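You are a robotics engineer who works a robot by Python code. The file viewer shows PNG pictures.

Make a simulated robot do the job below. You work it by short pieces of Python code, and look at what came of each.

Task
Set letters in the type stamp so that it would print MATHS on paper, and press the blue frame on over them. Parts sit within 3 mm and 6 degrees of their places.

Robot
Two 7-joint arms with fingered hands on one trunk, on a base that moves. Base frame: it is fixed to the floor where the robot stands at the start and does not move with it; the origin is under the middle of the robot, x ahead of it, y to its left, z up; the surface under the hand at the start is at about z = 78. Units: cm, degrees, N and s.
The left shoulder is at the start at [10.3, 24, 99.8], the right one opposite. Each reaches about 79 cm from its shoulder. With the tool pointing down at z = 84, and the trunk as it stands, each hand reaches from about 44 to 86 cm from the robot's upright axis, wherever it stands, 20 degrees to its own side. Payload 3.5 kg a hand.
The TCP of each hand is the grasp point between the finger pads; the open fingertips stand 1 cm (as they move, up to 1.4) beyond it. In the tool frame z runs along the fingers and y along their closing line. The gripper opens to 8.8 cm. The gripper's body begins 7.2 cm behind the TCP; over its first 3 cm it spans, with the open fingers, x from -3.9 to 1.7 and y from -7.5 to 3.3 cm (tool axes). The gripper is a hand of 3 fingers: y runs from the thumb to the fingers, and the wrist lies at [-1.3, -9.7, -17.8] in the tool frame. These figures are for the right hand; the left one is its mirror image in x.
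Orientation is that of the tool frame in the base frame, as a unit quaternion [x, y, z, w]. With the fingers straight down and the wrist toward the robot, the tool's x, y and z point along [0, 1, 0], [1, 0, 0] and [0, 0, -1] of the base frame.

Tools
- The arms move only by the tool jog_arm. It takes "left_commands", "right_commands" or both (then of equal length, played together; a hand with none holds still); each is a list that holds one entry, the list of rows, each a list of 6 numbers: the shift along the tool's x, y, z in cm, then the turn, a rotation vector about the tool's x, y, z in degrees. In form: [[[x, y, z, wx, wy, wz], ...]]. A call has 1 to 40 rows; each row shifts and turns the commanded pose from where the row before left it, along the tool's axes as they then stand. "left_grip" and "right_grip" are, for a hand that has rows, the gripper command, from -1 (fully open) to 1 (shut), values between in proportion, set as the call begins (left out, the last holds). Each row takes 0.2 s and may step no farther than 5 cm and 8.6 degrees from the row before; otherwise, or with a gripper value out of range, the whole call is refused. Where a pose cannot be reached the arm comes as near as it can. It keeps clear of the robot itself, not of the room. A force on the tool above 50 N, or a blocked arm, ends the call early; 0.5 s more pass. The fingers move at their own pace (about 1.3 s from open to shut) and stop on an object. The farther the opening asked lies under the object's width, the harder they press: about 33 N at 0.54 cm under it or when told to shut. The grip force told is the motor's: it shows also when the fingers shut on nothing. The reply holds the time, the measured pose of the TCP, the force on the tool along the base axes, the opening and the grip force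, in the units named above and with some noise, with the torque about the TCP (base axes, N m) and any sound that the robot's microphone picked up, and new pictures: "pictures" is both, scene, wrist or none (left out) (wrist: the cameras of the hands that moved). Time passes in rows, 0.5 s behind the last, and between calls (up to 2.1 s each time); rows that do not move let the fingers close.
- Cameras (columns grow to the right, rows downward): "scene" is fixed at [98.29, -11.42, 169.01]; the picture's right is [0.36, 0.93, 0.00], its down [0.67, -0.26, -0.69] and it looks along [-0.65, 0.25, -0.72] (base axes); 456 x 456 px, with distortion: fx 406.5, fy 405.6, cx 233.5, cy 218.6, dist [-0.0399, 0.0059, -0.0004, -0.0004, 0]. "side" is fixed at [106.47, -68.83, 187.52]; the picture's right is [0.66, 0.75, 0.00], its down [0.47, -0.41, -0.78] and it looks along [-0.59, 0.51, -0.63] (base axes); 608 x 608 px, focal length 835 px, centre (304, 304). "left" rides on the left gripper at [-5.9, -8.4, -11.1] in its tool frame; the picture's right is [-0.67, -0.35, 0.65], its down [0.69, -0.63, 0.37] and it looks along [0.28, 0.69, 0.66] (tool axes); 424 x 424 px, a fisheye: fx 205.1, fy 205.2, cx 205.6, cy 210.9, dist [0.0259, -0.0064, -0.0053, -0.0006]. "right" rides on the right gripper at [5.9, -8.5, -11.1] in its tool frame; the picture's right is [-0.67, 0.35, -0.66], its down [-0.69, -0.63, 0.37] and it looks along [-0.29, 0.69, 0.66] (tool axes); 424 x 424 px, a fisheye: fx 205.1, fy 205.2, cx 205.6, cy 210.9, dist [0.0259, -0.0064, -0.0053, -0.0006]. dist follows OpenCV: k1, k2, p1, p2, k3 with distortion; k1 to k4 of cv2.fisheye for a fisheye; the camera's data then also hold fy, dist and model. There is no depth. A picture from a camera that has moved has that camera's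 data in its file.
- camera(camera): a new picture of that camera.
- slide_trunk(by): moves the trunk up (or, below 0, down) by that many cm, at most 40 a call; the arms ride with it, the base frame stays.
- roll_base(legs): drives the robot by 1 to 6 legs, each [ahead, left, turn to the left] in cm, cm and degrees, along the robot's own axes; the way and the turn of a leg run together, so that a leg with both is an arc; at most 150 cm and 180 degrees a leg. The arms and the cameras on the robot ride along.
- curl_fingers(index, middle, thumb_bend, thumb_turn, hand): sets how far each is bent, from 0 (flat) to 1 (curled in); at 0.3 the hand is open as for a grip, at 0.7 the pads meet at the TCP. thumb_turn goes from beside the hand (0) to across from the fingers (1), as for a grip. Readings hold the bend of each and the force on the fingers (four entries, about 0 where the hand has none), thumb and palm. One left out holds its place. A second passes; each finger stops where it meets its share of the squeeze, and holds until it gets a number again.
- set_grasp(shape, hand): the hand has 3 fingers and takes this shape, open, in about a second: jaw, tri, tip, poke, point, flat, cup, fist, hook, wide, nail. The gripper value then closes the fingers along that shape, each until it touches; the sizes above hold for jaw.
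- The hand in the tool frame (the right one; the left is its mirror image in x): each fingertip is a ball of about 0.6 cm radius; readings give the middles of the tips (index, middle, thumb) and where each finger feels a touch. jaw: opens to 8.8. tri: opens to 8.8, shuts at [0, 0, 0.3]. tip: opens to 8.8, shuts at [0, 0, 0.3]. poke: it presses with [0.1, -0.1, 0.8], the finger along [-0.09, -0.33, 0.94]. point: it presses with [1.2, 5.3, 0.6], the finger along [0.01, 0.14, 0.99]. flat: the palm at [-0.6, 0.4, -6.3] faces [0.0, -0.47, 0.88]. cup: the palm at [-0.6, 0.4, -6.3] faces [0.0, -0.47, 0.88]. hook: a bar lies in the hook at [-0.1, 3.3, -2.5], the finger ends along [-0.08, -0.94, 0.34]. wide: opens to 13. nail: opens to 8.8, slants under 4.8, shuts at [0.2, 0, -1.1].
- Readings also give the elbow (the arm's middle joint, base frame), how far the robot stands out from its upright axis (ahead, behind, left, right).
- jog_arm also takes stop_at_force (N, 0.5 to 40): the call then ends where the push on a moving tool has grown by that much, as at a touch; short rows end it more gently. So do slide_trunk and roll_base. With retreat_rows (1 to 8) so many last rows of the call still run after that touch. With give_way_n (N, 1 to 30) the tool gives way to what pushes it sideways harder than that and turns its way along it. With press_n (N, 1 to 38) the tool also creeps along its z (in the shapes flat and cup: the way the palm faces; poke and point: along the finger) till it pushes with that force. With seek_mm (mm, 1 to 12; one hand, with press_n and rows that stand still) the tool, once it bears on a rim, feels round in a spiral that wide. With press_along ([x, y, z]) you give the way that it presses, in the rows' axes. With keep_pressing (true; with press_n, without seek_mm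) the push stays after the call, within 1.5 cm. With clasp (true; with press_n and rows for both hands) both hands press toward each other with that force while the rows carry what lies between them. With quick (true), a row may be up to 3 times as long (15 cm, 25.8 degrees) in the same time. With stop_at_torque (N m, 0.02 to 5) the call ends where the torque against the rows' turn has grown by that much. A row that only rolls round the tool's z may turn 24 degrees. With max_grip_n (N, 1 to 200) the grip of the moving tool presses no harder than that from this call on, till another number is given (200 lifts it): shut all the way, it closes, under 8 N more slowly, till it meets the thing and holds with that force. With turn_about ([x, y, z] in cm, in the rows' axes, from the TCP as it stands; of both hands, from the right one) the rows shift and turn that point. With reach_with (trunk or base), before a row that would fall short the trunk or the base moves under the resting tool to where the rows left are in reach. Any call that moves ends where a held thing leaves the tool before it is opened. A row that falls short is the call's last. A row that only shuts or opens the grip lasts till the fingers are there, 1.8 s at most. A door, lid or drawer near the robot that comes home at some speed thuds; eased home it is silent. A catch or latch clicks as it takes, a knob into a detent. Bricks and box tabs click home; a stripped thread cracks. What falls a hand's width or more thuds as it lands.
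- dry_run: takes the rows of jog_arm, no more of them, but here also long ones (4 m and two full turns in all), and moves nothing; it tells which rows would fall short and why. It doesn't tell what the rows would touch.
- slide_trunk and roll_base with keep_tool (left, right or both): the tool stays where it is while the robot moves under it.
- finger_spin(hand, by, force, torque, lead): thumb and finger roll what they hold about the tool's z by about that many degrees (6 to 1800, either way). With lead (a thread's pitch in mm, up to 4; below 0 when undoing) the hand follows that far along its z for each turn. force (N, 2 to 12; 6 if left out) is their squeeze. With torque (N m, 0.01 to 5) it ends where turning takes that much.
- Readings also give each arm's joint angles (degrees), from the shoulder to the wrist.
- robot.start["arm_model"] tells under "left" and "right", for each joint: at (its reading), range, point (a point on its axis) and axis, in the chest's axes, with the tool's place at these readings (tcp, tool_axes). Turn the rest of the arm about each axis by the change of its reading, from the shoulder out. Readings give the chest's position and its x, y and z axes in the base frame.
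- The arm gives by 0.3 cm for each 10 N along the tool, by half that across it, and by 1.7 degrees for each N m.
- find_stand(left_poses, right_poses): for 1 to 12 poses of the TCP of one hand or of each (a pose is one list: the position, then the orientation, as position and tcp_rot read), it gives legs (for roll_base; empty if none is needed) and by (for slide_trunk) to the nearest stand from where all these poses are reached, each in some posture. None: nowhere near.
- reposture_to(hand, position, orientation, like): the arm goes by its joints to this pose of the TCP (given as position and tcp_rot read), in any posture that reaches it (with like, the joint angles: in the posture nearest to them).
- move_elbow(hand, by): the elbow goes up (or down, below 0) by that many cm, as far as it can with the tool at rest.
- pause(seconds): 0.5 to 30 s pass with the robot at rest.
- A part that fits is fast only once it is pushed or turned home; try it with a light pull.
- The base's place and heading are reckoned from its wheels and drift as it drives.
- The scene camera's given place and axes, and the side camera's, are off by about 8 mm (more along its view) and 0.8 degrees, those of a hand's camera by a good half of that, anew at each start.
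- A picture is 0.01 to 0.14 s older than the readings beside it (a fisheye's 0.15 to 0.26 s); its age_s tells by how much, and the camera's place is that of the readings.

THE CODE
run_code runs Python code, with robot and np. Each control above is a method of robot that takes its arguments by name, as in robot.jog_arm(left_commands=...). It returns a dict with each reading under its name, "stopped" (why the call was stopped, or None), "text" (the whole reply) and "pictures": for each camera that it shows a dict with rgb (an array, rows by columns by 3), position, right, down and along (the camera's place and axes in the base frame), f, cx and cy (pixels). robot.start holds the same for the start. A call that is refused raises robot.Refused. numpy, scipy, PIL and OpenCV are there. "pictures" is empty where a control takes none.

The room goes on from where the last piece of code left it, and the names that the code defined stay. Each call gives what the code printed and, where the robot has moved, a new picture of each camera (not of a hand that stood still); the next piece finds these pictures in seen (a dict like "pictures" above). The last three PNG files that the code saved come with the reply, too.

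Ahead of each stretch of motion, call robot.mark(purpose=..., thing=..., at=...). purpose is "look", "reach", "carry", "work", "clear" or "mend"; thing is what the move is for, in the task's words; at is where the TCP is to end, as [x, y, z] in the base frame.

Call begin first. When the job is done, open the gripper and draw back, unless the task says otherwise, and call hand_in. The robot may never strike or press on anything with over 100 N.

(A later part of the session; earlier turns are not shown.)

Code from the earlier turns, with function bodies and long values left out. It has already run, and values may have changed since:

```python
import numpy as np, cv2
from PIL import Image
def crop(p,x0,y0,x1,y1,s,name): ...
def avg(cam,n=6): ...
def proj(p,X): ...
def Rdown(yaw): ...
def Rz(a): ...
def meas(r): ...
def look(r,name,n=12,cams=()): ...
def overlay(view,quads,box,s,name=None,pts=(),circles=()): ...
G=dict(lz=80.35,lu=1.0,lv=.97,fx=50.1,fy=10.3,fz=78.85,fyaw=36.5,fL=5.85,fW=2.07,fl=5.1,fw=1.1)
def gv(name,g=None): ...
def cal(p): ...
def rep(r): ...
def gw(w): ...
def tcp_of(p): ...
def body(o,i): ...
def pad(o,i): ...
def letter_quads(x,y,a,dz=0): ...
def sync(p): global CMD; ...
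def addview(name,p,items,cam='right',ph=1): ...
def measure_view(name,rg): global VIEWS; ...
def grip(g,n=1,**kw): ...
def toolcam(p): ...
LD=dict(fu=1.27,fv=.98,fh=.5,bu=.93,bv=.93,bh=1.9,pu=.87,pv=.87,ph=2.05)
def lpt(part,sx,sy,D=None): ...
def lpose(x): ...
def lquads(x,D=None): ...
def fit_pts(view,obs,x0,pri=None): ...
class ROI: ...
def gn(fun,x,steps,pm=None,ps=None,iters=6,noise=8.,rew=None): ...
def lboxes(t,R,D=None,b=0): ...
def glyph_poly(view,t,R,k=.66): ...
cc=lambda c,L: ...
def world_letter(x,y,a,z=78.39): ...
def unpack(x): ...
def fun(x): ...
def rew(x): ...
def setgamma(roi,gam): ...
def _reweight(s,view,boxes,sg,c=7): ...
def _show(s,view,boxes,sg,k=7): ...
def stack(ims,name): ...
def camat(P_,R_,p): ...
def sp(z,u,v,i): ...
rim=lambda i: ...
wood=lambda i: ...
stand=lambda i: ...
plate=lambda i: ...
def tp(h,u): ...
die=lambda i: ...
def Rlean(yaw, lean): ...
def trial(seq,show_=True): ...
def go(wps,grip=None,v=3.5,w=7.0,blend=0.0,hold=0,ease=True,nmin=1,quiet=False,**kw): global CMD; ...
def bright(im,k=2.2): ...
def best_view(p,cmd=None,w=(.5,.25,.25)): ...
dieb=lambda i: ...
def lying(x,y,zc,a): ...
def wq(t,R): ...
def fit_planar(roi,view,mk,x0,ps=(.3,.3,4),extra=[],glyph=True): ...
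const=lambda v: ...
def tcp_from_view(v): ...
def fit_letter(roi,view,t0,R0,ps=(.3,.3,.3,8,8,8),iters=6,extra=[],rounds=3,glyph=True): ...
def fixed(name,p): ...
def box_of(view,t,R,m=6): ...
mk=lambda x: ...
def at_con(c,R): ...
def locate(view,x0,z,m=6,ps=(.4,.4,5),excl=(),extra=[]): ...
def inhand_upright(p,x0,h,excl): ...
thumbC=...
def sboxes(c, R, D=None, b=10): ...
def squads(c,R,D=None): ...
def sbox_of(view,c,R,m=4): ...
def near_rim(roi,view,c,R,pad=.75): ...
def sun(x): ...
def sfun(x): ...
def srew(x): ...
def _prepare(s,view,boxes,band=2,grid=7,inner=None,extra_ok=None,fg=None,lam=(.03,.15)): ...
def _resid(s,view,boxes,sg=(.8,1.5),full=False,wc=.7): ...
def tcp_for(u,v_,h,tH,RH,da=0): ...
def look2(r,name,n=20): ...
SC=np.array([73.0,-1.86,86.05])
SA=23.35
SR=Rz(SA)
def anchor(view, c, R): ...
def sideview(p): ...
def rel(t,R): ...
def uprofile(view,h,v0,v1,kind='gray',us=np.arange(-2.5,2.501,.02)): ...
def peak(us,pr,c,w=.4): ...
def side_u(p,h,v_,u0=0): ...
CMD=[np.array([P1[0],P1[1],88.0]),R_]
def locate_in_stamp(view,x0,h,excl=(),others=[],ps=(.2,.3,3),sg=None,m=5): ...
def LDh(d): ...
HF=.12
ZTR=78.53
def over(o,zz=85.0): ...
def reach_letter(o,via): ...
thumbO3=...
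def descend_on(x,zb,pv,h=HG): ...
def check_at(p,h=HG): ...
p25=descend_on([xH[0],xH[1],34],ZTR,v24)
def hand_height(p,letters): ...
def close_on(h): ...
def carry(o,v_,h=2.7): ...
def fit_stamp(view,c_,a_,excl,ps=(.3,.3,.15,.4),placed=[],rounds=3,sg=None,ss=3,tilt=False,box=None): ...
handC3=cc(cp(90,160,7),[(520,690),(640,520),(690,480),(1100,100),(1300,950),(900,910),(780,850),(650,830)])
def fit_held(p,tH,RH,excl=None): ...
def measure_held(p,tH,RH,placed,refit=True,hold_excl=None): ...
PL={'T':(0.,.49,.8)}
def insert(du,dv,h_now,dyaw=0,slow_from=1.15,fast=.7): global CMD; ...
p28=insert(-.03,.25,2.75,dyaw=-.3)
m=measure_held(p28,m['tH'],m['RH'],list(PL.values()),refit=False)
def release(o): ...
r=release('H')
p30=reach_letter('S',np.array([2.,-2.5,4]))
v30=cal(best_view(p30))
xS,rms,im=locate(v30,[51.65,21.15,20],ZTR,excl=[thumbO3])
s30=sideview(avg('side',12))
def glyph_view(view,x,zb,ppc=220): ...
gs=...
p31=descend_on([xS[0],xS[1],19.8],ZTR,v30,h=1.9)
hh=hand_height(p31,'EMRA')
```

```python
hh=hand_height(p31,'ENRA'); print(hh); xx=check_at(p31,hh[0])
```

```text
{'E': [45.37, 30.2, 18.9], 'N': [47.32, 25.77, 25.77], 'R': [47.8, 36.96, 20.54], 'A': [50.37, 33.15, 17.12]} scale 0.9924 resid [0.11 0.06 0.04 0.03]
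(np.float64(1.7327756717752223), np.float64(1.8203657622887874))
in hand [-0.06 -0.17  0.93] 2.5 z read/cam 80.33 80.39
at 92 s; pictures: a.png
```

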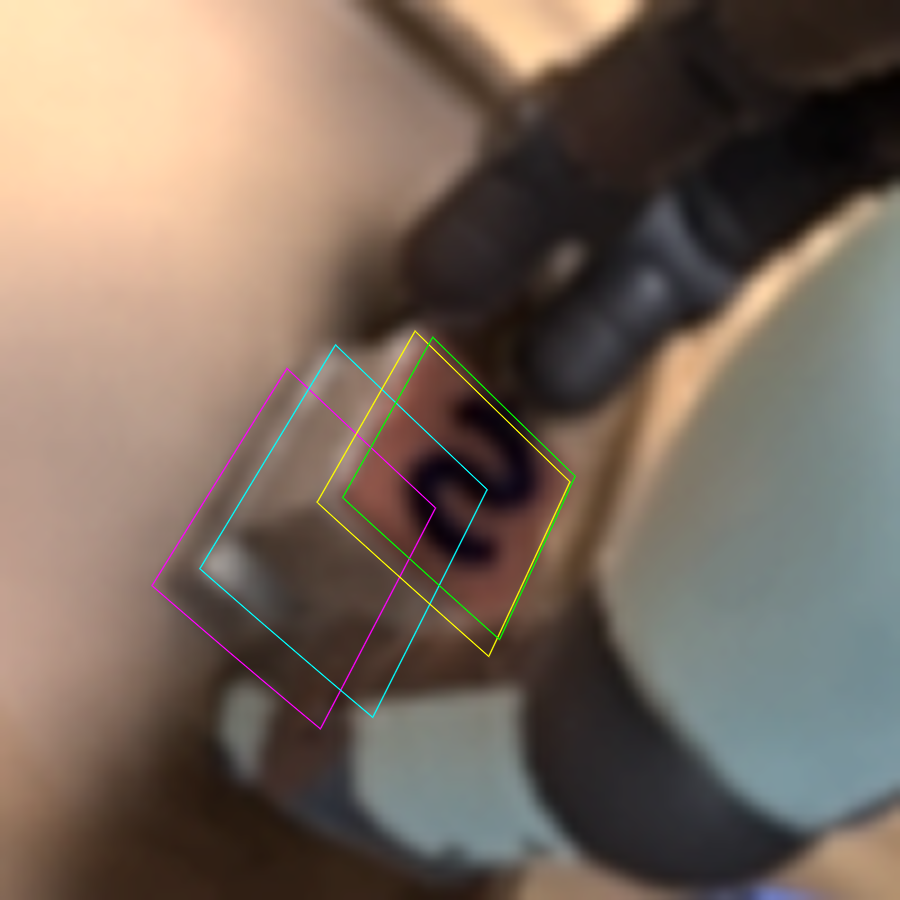

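```python
def close_on(h,shift=(0,0,0)):
    global CMD
    r=robot.jog_arm(right_commands=[[list(shift)+[0.]*3]+[[0.]*6]*4],right_grip=1.,max_grip_n=7); CMD[0]=CMD[0]+CMD[1]@np.array(shift,float); rep(r)
    p=look(r,'g',n=24); p['cmd']=[CMD[0].copy(),CMD[1].copy()]
    xx,rms,v,(t_,R_)=inhand_upright(p,[-.2,-.05,3],h,[thumbC]); print('in hand',xx.round(2),round(rms,1))
    k=min(4,110/np.percentile(p['rgb'][230:270,170:215],75)); v['rgb']=bright(v['rgb'],max(k,1))
    overlay(v,wq(t_,R_),(150,195,250,295),9,'a.png'); return p,xx,t_,R_
p32,xx,tH,RH=close_on(1.9,(.1,-.03,-.07))
```

```text
t 93.9 stopped None pos [51.65 21.46 80.46] cmd [51.74 21.5  80.41] yaw 19.5 z [ 0.  0. -1.] F [0.1, 0.3, 0.6] w 1.36 gf 7.0
   tips [[0.46, 1.35, 0.31], [-0.91, 1.3, 0.32], [-0.05, -1.46, 0.34]] ff [4.4, 2.7, 0.1, 0.0, 7.3, 0.0] q [129.2, 41.8, -107.5, 120.8, 85.6, -83.6, 143.2] el [52.64, -5.58, 113.56]
   >> right_mean force: [0.14, -0.3, 0.16]
   >> right_touch: [[0.44, 0.85, 0.22], [-0.87, 0.8, 0.34], [-0.1, -1.05, 0.3]]
   >> right joints allow a turn about the tool's z of: [60.0, -60.0]
in hand [-0.25 -0.    0.93] 2.8
at 94 s; pictures: scene, right, side, a.png
```

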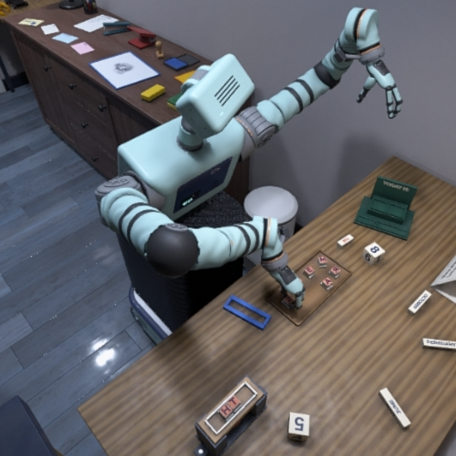

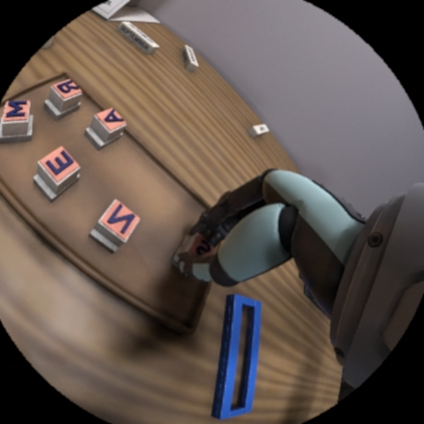

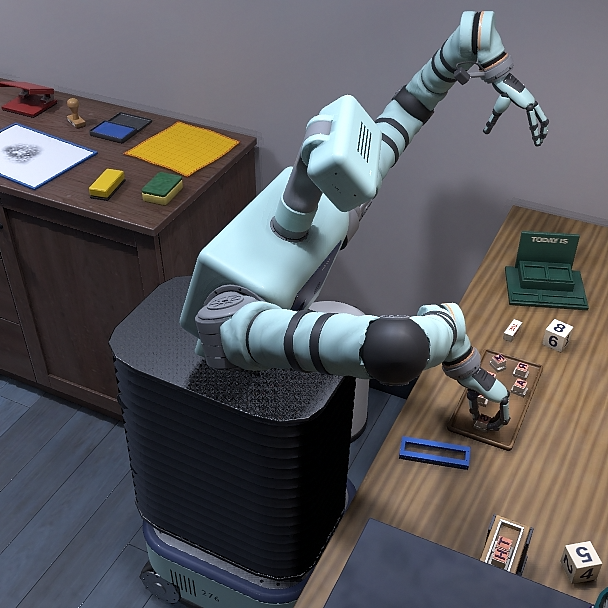

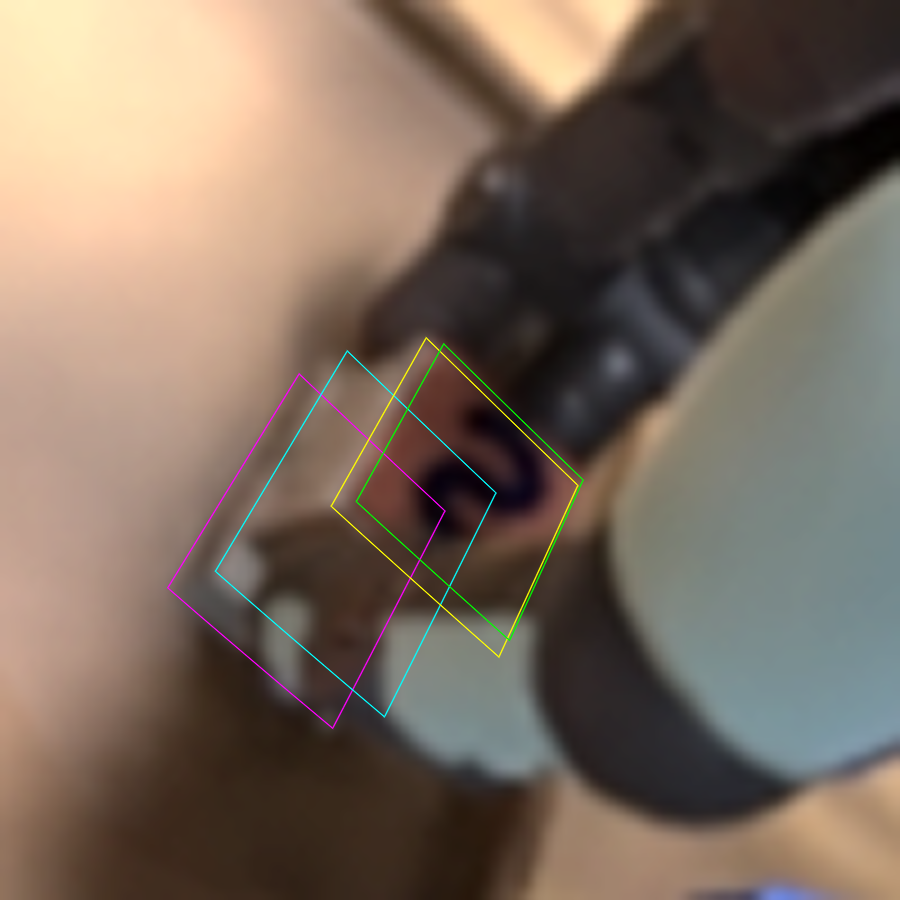

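```python
OFF=np.array([.12,.14,-.03])
p33=carry('S',-3.88,2.8)
m=measure_held(p33,tH,RH,list(PL.values()))
for k in PL: print(k,locate_in_stamp(m['va'],PL[k],HF,[handC3],others=[v for kk,v in PL.items() if kk!=k])[:2])
```

```text
t 97.7 stopped None pos [74.28 -5.21 90.45] cmd [74.56 -5.06 90.72] yaw 24.0 z [ 0.002  0.003 -1.   ] F [0.2, 1.4, -0.1] w 1.33 gf 6.7
   tips [[0.52, 1.22, 0.3], [-0.91, 1.3, 0.32], [0.0, -1.52, 0.19]] ff [4.6, 2.9, 0.0, 0.1, 7.4, 0.0] q [123.2, 94.7, -102.9, 103.8, 101.1, -59.8, 55.0] el [46.28, -31.82, 111.51]
   >> right_mean force: [0.17, -0.19, -0.1]
   >> right_touch: [[0.56, 0.82, 0.28], [-0.89, 0.82, 0.27], [-0.06, -1.11, 0.26]]
   >> right joints allow a turn about the tool's z of: [110.0, -90.0]
stamp [73.13 -1.77 85.86] [ 0.16  0.03 -0.19  0.08 -0.04 -0.16] 5.2 | letter by pick pose (array([-0.097, -3.843,  2.867]), np.float64(-0.26), array([0.07, 0.19]))
  refit [-0.05 -0.03 -0.    2.44 -2.07 -0.26] 4.4 (array([-0.193, -3.954,  2.874]), np.float64(-0.04), array([-2.34, -1.91]))
  side u (np.float64(-0.117), np.float64(1.87))
T (array([-0.03624422,  0.49984361, -0.67062762]), 3.766823128743936)
H (array([ 0.05283127, -1.63982988,  0.35380602]), 4.484867788055954)
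at 98 s; pictures: scene, right, side, a.png, b.png
```

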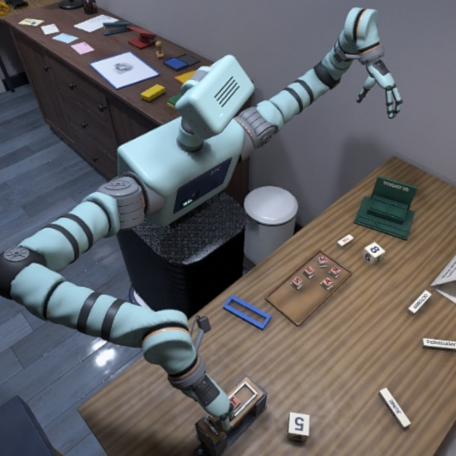

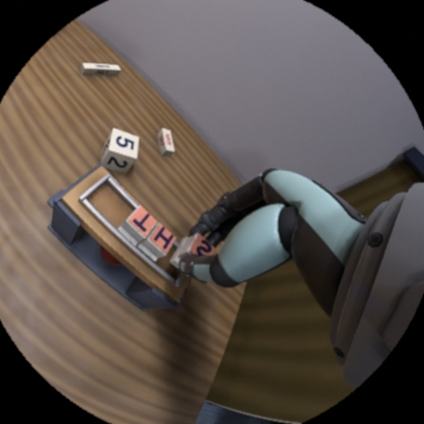

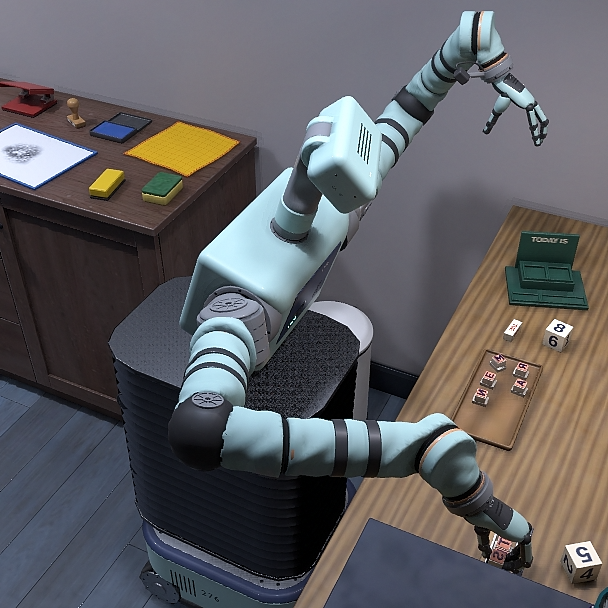

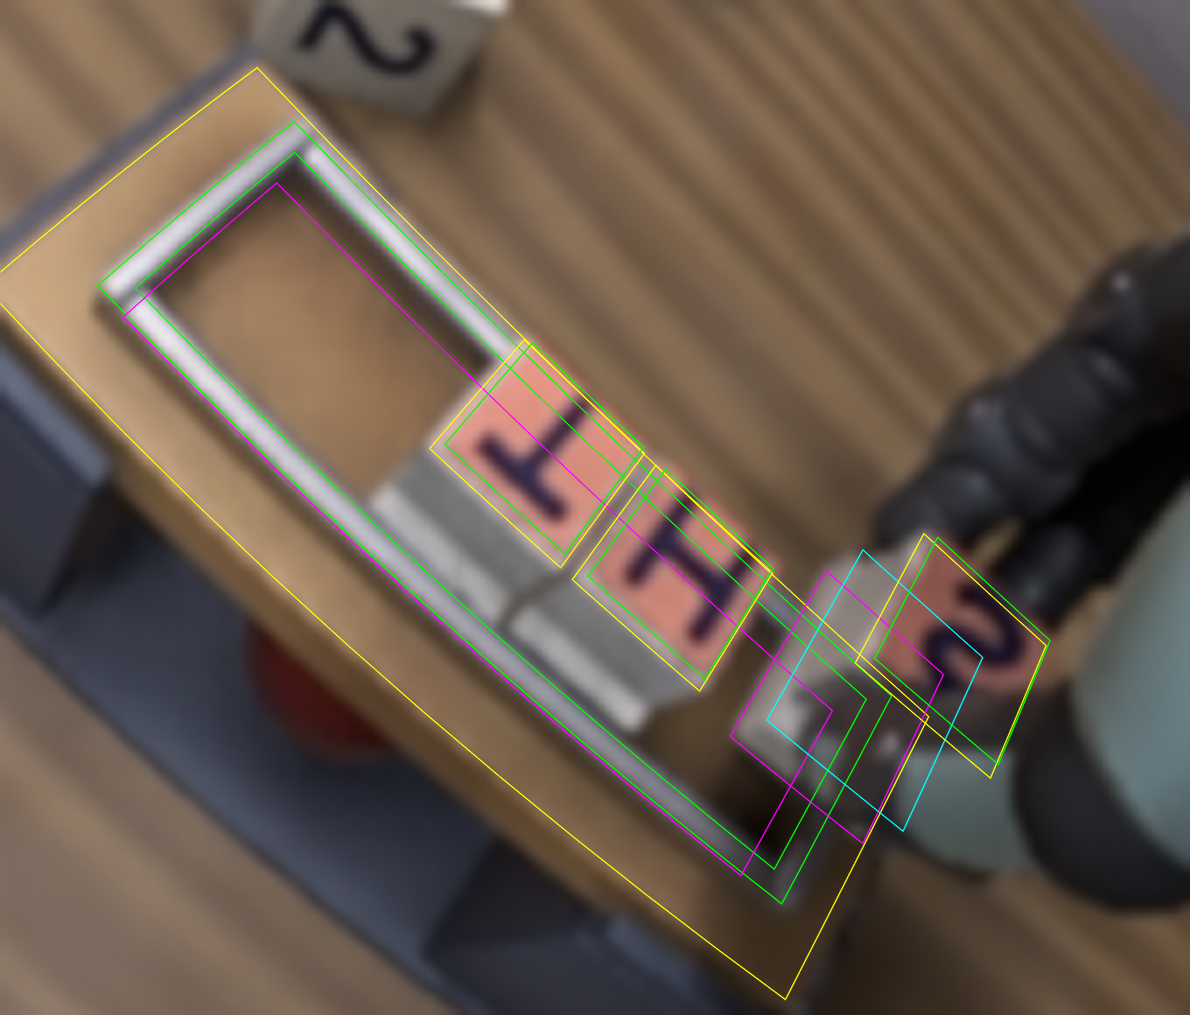

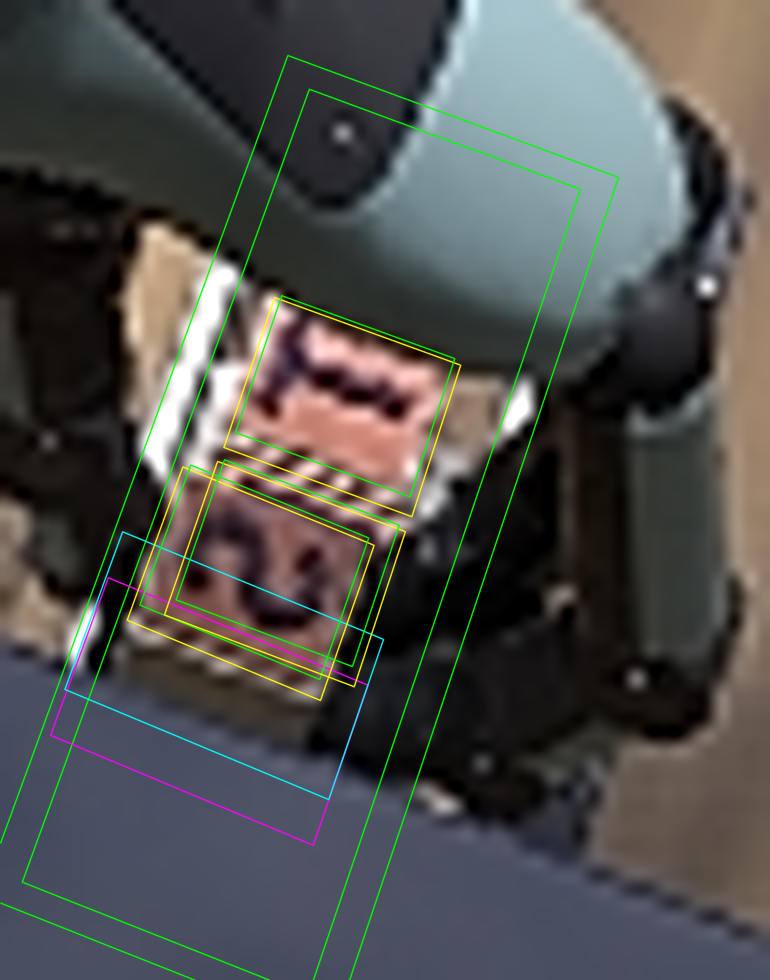

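```python
p34=insert(.14,.04,2.75)
m=measure_held(p34,m['tH'],m['RH'],list(PL.values()),refit=False)
```

```text
t 101.4 stopped stopped in row 10 (right hand): the force on the tool changed by as much as was asked; the commanded pose now lies on the row's line, as far along as the tool got pos [74.38 -5.17 87.99] cmd [74.67 -4.96 87.99] yaw 23.9 z [ 0.001  0.004 -1.   ] F [-0.3, -0.5, 0.2] w 1.33 gf 6.4
   tips [[0.52, 1.22, 0.3], [-0.91, 1.3, 0.32], [-0.11, -1.48, 0.18]] ff [4.8, 2.8, 0.1, 0.0, 7.9, 0.0] q [122.7, 93.8, -106.8, 104.3, 96.9, -54.7, 55.9] el [47.02, -31.3, 111.36]
   >> right_touch: [[0.52, 0.76, 0.24], [-1.06, 0.8, 0.33], [-0.06, -1.1, 0.3]]
   >> right joints allow a turn about the tool's z of: [110.0, -100.0]
   >> stopped in row 10 (right hand): the force on the tool changed by as much as was asked; the commanded pose now lies on the row's line, as far along as the tool got
expected floor at TCP z 88.09 stopped at 87.99
stamp [73.08 -1.72 85.99] [ 0.13  0.09 -0.06  0.01  0.03 -0.01] 5.1 | letter by pick pose (array([-0.046, -3.99 ,  0.118]), np.float64(-0.0), array([-2.2 , -1.93]))
  side u (np.float64(-0.031), np.float64(1.91))
at 101 s; pictures: scene, right, side, a.png, b.png
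```

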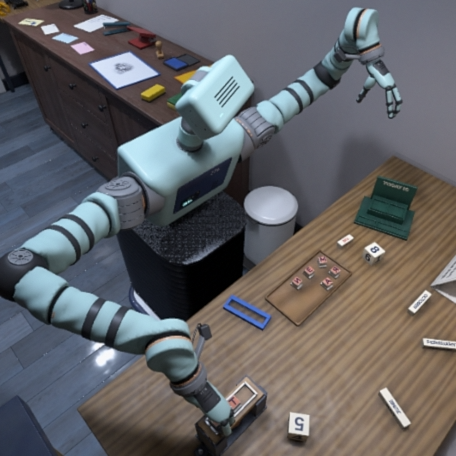

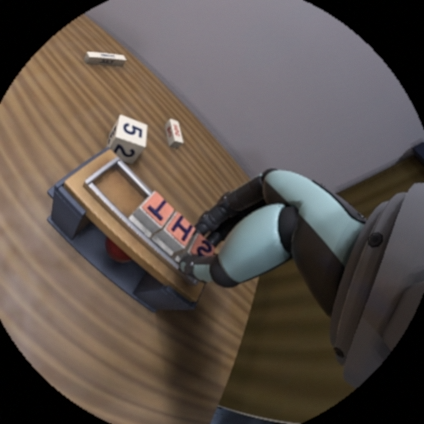

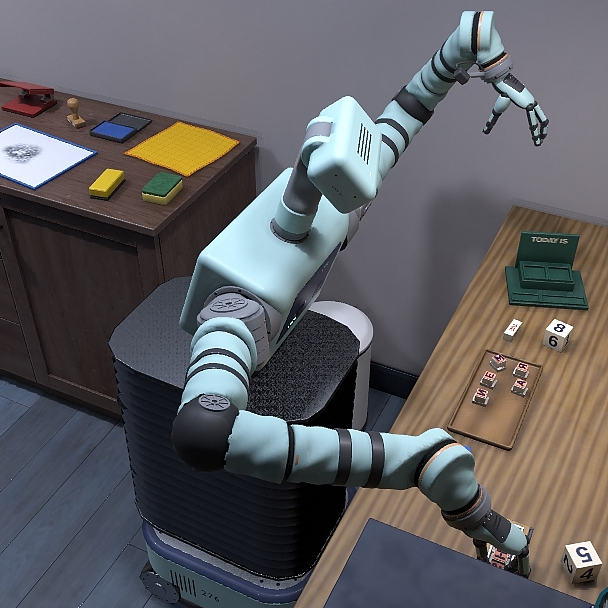

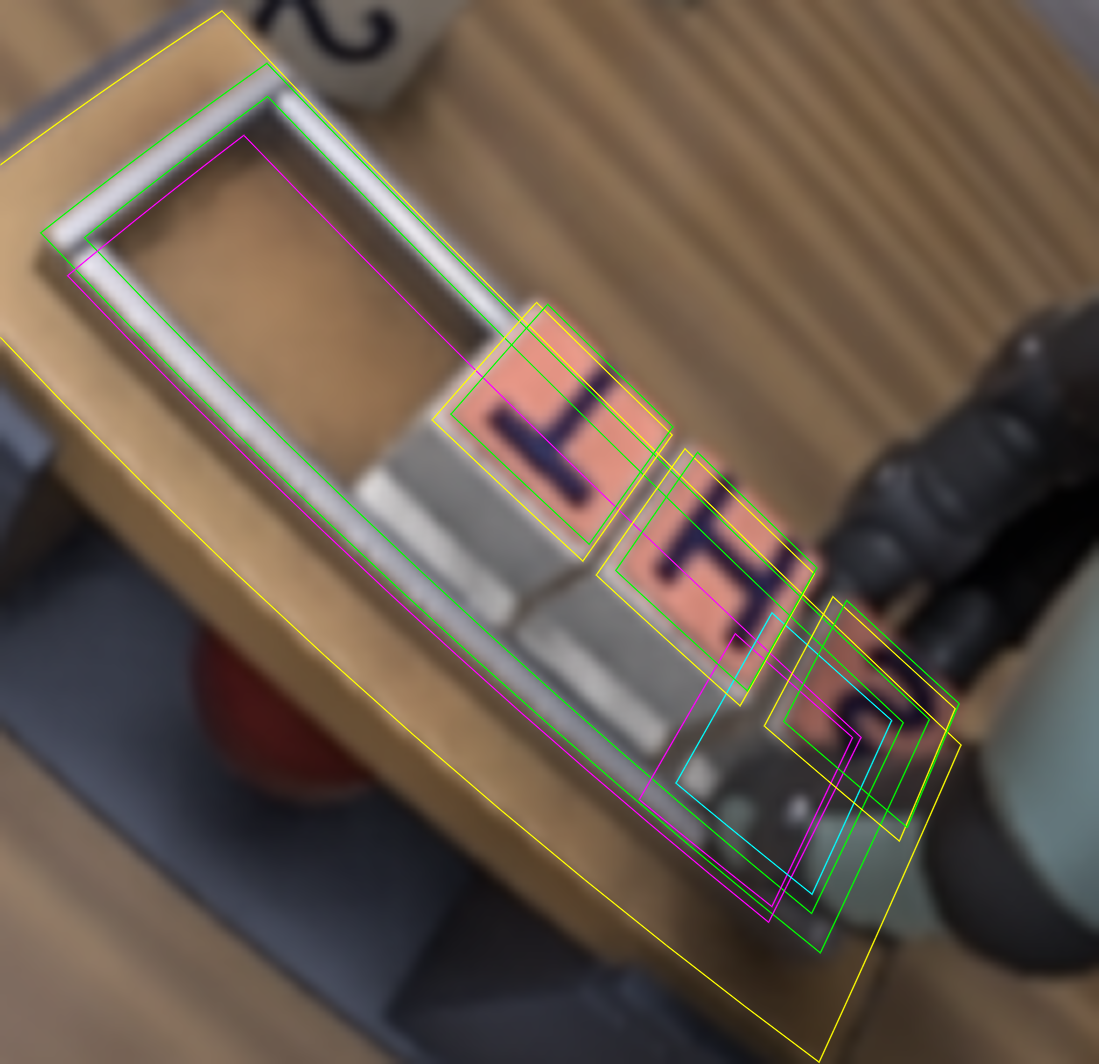

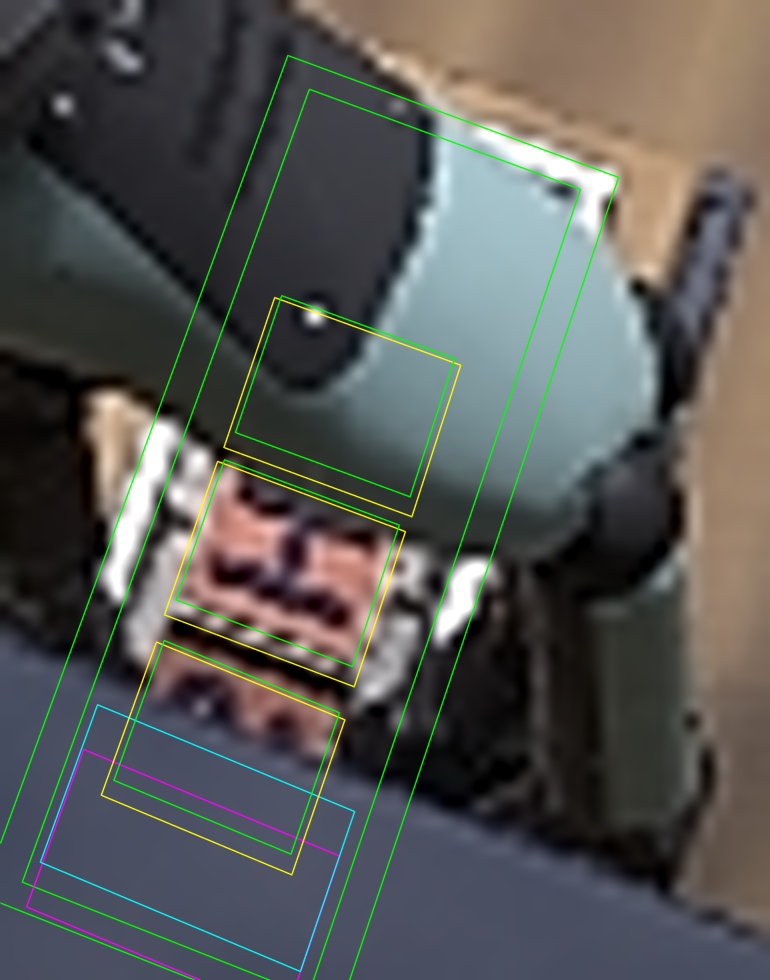

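```python
CMD[0][2]=88.08
PL['T']=(-.02,.5,-.3); PL['H']=(.03,-1.64,.4); PL['S']=(-.03,-3.99,0)
r=release('S'); p35=look2(r,'leftS',10)
p36=reach_letter('A',np.array([2.,-3.5,4]))
v36=cal(best_view(p36))
xA,rms,im=locate(v36,[50.33,33.0,17.5],ZTR,excl=[thumbO3]); print(xA,rms)
print(hand_height(p36,'EMRN'))
Image.fromarray(np.concatenate([glyph_view(v36,xA,ZTR,150),glyph_view(v36,[43.52,35.32,-14],ZTR,150)],1)).save('b.png'); Image.fromarray(im).save('c.png')
crop(avg('scene',10),200,370,275,440,12,'a.png')
```

```text
every row is in reach
right fingertips at the last pose, as now bent (base frame): [[52.0, 34.2, 84.7], [52.5, 32.8, 84.7], [48.1, 32.5, 84.7]]
t 107.4 stopped None pos [50.01 33.2  84.98] cmd [50.25 33.16 85.  ] yaw 17.1 z [ 0.006  0.005 -1.   ] F [-0.5, 0.5, 0.1] w 3.2 gf 0.0
   tips [[0.49, 2.25, 0.47], [-1.01, 2.25, 0.38], [0.07, -2.33, 0.3]] ff [0.0, 0.0, 0.0, 0.1, 0.0, 0.1] q [138.0, 23.5, -104.8, 95.4, 102.6, -81.8, 134.3] el [47.4, 3.62, 115.24]
   >> right_mean force: [0.78, 0.34, -0.16]
   >> right joints allow a turn about the tool's z of: [30.0, -170.0]
[50.30291066 33.05939813 17.16022906] 1.7448845767594974
{'E': [45.31, 30.27, 18.92], 'M': [43.49, 35.34, -13.63], 'R': [47.78, 36.85, 20.43], 'N': [47.29, 25.68, 25.59]} scale 0.9941 resid [0.01 0.02 0.02 0.01]
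(np.float64(6.384131760991811), np.float64(6.479387373990676))
at 107 s; pictures: scene, right, side, b.png, c.png, a.png
```

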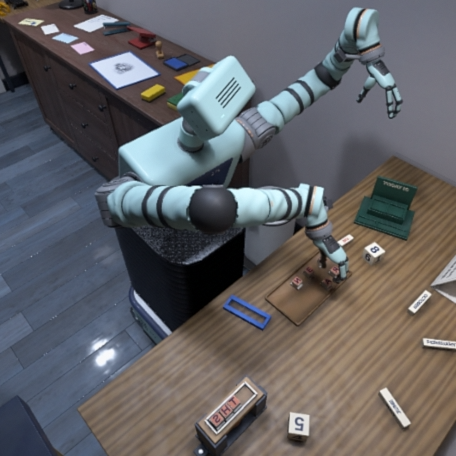

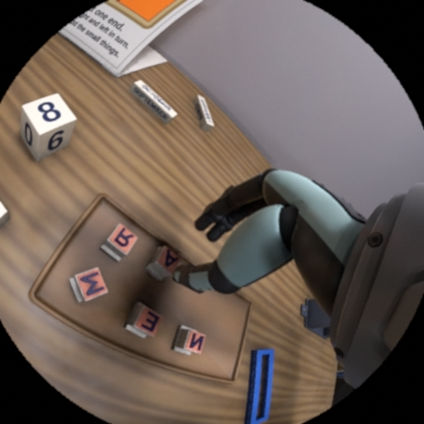

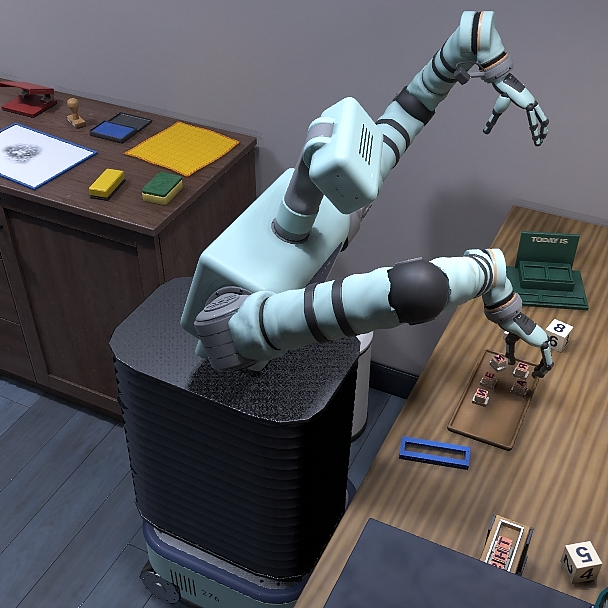

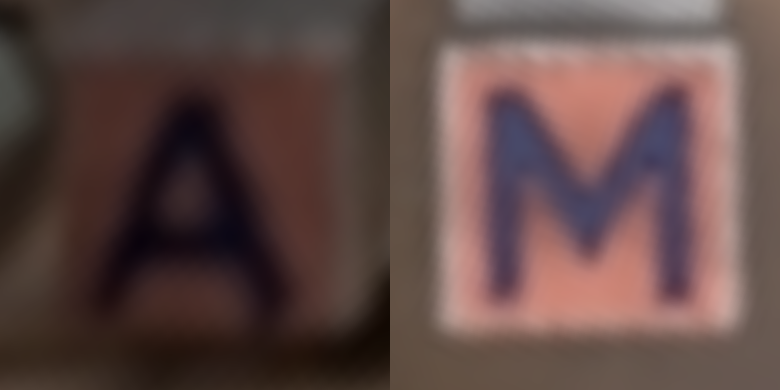

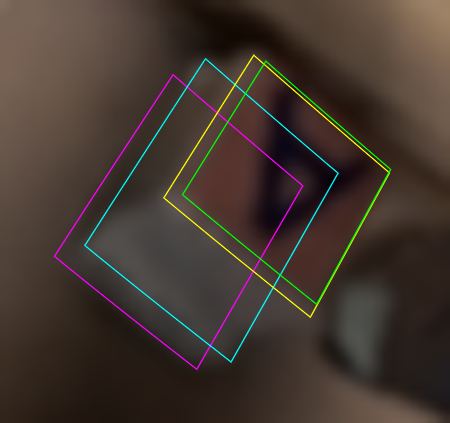

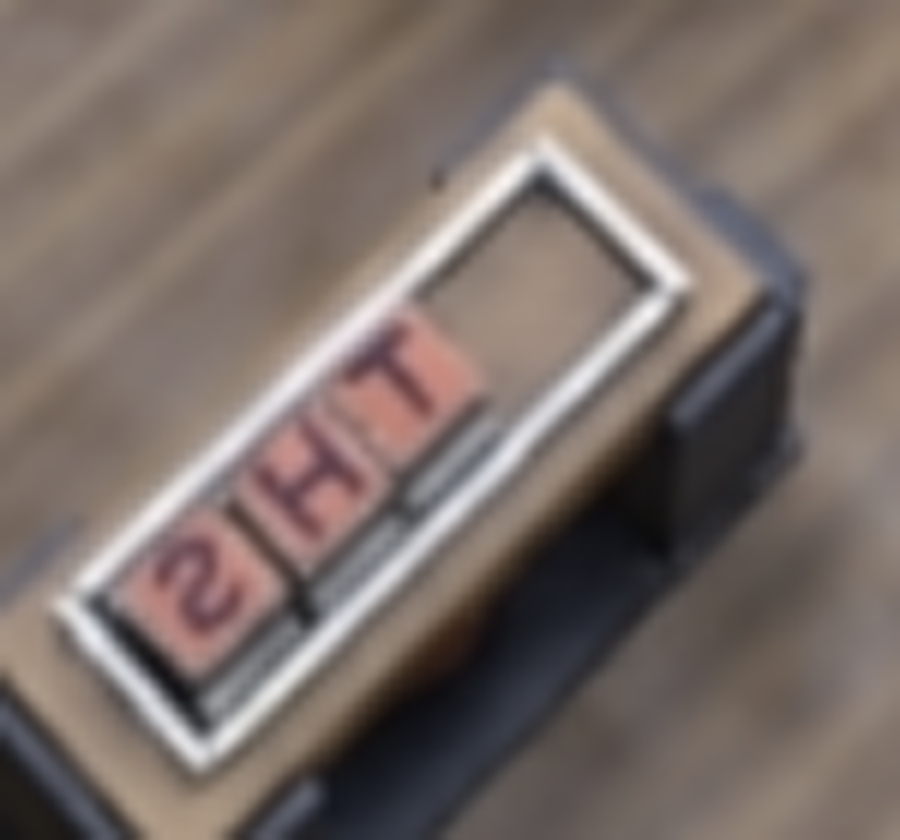

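```python
p37=descend_on([xA[0],xA[1],17.4],ZTR,v36,h=1.97)
hh=hand_height(p37,'EMRN'); print(hh); xx=check_at(p37,np.mean(hh))
```

```text
t 109.9 stopped None pos [50.36 33.15 80.54] cmd [50.32 33.25 80.49] yaw 17.1 z [ 0.005  0.006 -1.   ] F [0.5, 0.8, -0.4] w 3.2 gf 0.1
   tips [[0.49, 2.25, 0.47], [-1.01, 2.25, 0.38], [0.07, -2.33, 0.3]] ff [0.0, 0.1, 0.0, 0.0, 0.0, 0.1] q [133.6, 20.7, -107.2, 94.5, 96.8, -79.7, 137.3] el [48.03, 4.98, 112.52]
   >> right_mean force: [-0.02, 0.0, -0.19]
   >> right joints allow a turn about the tool's z of: [20.0, -170.0]
{'E': [45.27, 30.28, 19.32], 'M': [43.46, 35.32, -13.33], 'R': [47.73, 36.82, 20.6], 'N': [47.25, 25.66, 26.17]} scale 0.9964 resid [0.02 0.01 0.02 0.01]
(np.float64(1.9332000284371778), np.float64(1.9757122500952278))
in hand [-0.18 -0.15  1.82] 1.9 z read/cam 80.54 80.5
at 110 s; pictures: scene, right, side, a.png
```

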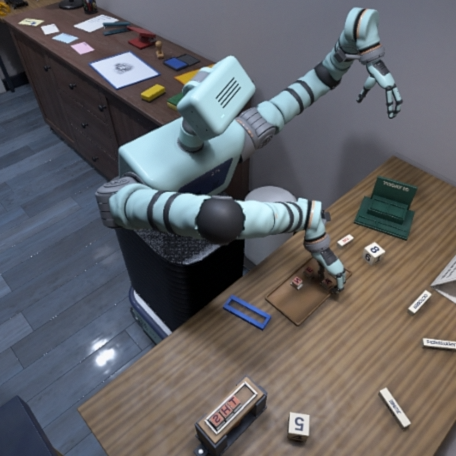

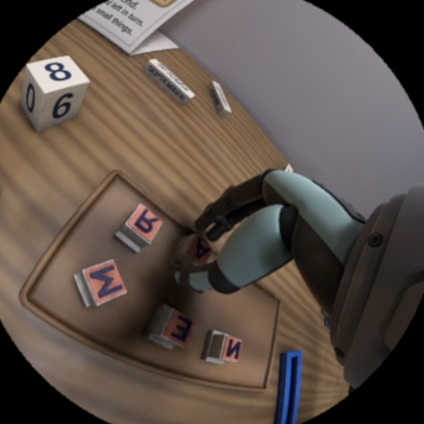

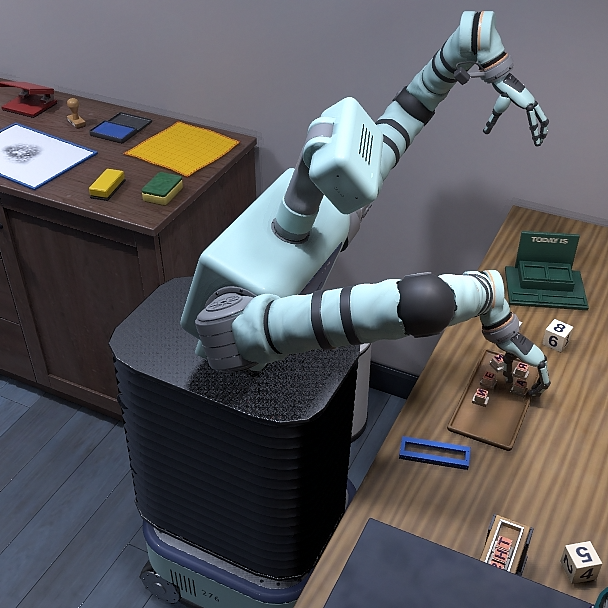

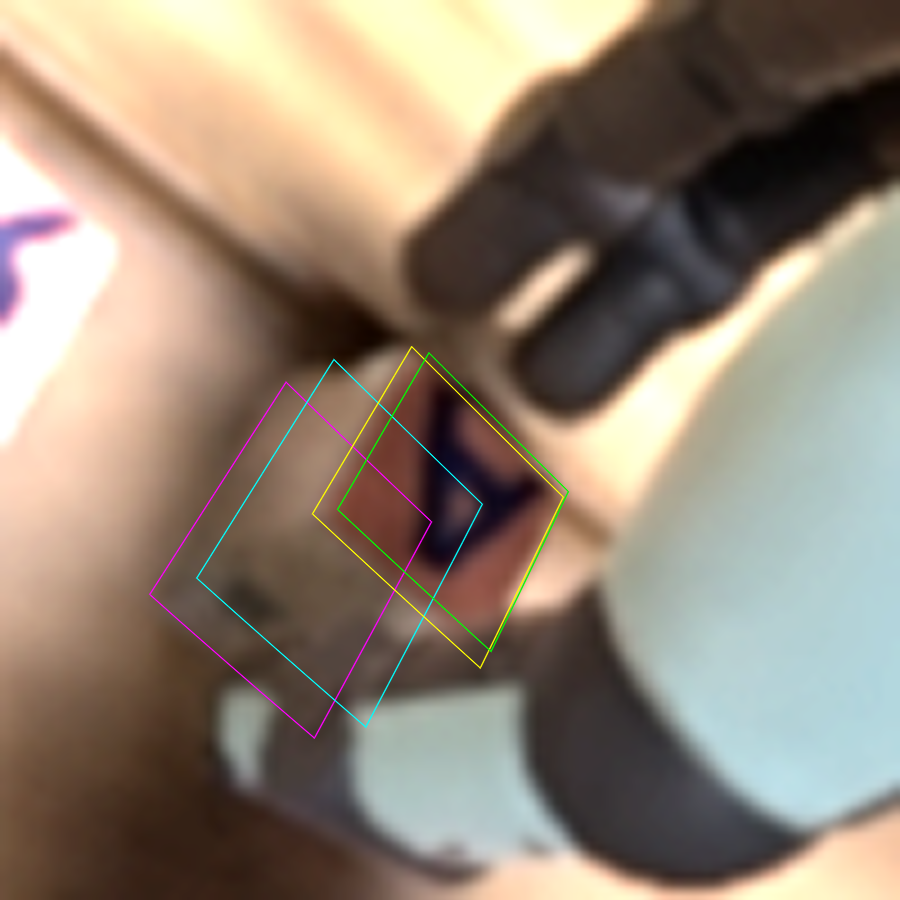

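```python
p38,xx,tH,RH=close_on(1.95,(0,-.05,0))
```

```text
t 111.9 stopped None pos [50.05 33.26 80.47] cmd [50.27 33.23 80.49] yaw 17.1 z [ 0.005  0.006 -1.   ] F [0.3, 1.3, 0.2] w 1.42 gf 6.8
   tips [[0.49, 1.2, 0.25], [-0.92, 1.14, 0.28], [-0.01, -1.44, 0.36]] ff [5.6, 2.5, 0.2, 0.1, 8.0, 0.1] q [133.7, 20.5, -107.2, 94.5, 96.8, -79.7, 137.5] el [48.01, 4.64, 112.52]
   >> right_mean force: [-0.21, 0.26, -0.03]
   >> right_touch: [[0.49, 0.77, 0.35], [-0.89, 0.78, 0.23], [-0.01, -1.13, 0.32]]
   >> right joints allow a turn about the tool's z of: [20.0, -170.0]
in hand [-0.3   0.03 -1.59] 2.8
at 112 s; pictures: scene, right, side, a.png
```

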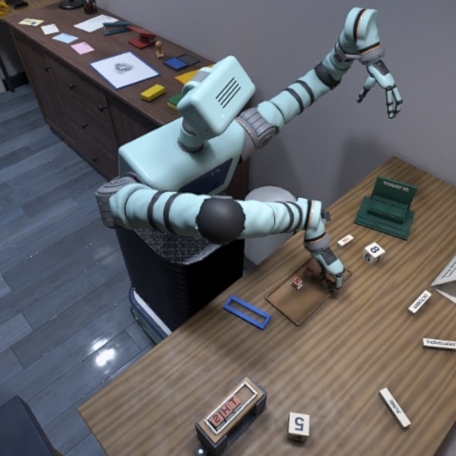

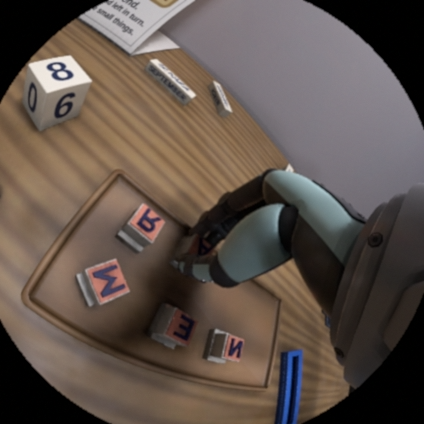

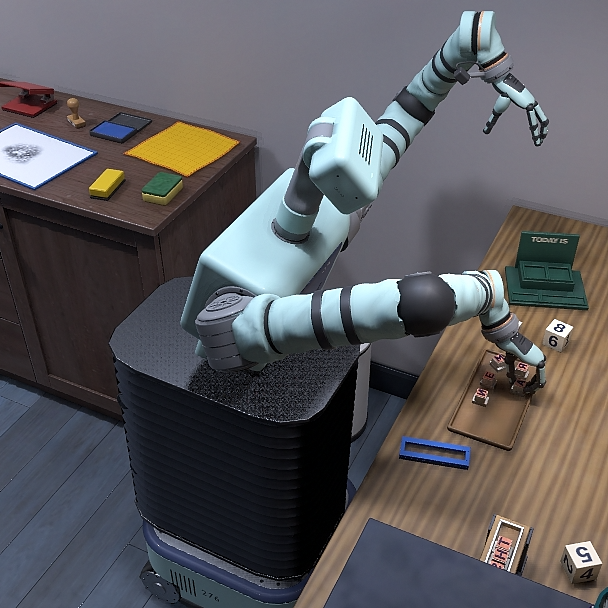

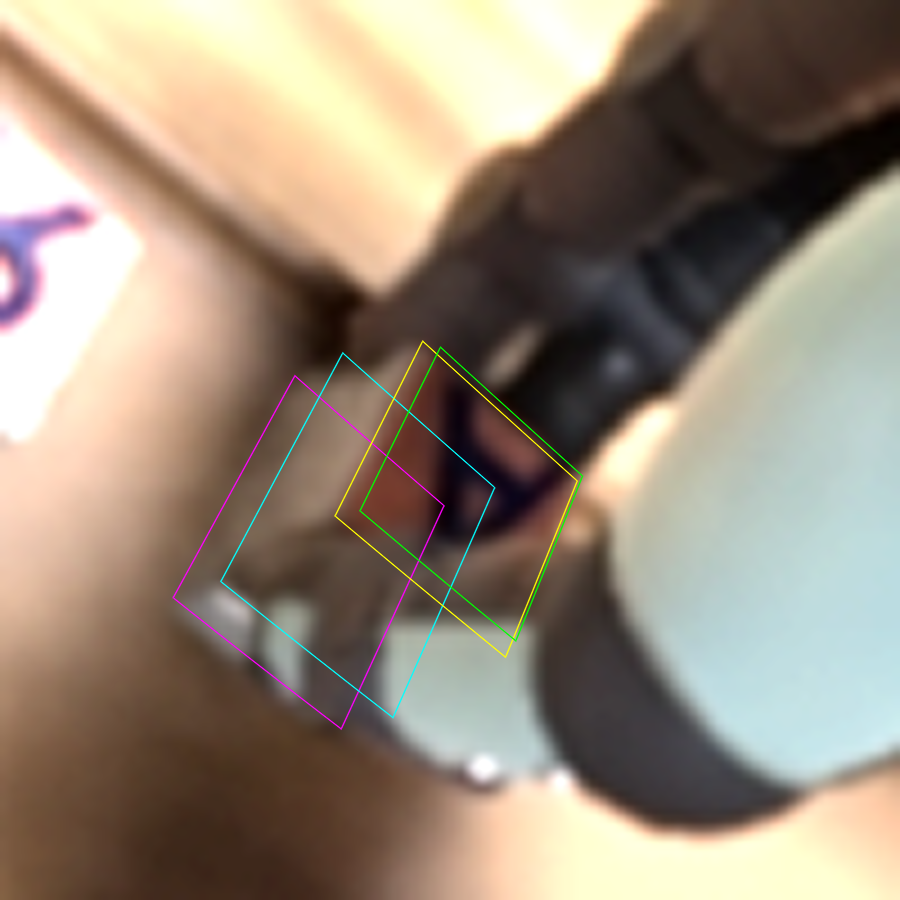

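```python
OFF=np.array([.17,.14,-.03])
tH=np.array([-.27,-.08,1.9]); RH=Rz(0.)
p39=carry('A',2.9,2.8)
m=measure_held(p39,tH,RH,list(PL.values()))
print(fit_held(p39,m['tH'],m['RH'])[1:])
crop(p39,150,195,250,295,10,'c.png')
```

```text
t 115.8 stopped None pos [71.69  1.06 90.87] cmd [71.99  1.22 90.72] yaw 23.3 z [ 0.003  0.008 -1.   ] F [0.2, -0.1, -1.1] w 1.42 gf 6.9
   tips [[0.47, 1.09, 0.3], [-0.92, 1.14, 0.28], [-0.01, -1.44, 0.36]] ff [5.4, 2.4, 0.0, 0.0, 7.9, 0.1] q [126.4, 87.7, -103.5, 108.4, 96.6, -63.8, 70.9] el [48.06, -28.66, 112.58]
   >> right_mean force: [0.37, 0.19, -0.15]
   >> right_touch: [[0.52, 0.82, 0.26], [-0.78, 0.8, 0.3], [0.02, -1.06, 0.23]]
   >> right joints allow a turn about the tool's z of: [110.0, -100.0]
stamp [73.1  -1.78 86.04] [ 0.12  0.04 -0.01  0.53  0.18  0.06] 3.3 | letter by pick pose (array([0.032, 2.943, 2.796]), np.float64(-0.6), array([0.39, 0.1 ]))
  refit [-0.01 -0.01  0.    0.79 -2.48  0.55] 4.3 (array([-0.005,  2.867,  2.795]), np.float64(-1.17), array([-0.43, -2.37]))
  side u (np.float64(-0.042), np.float64(1.86))
(array([ 0.00214261, -0.00182065,  0.00333266,  0.47228791, -0.71870613,
        0.22534015]), 4.170681602638325)
at 116 s; pictures: scene, right, side, a.png, b.png, c.png
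```

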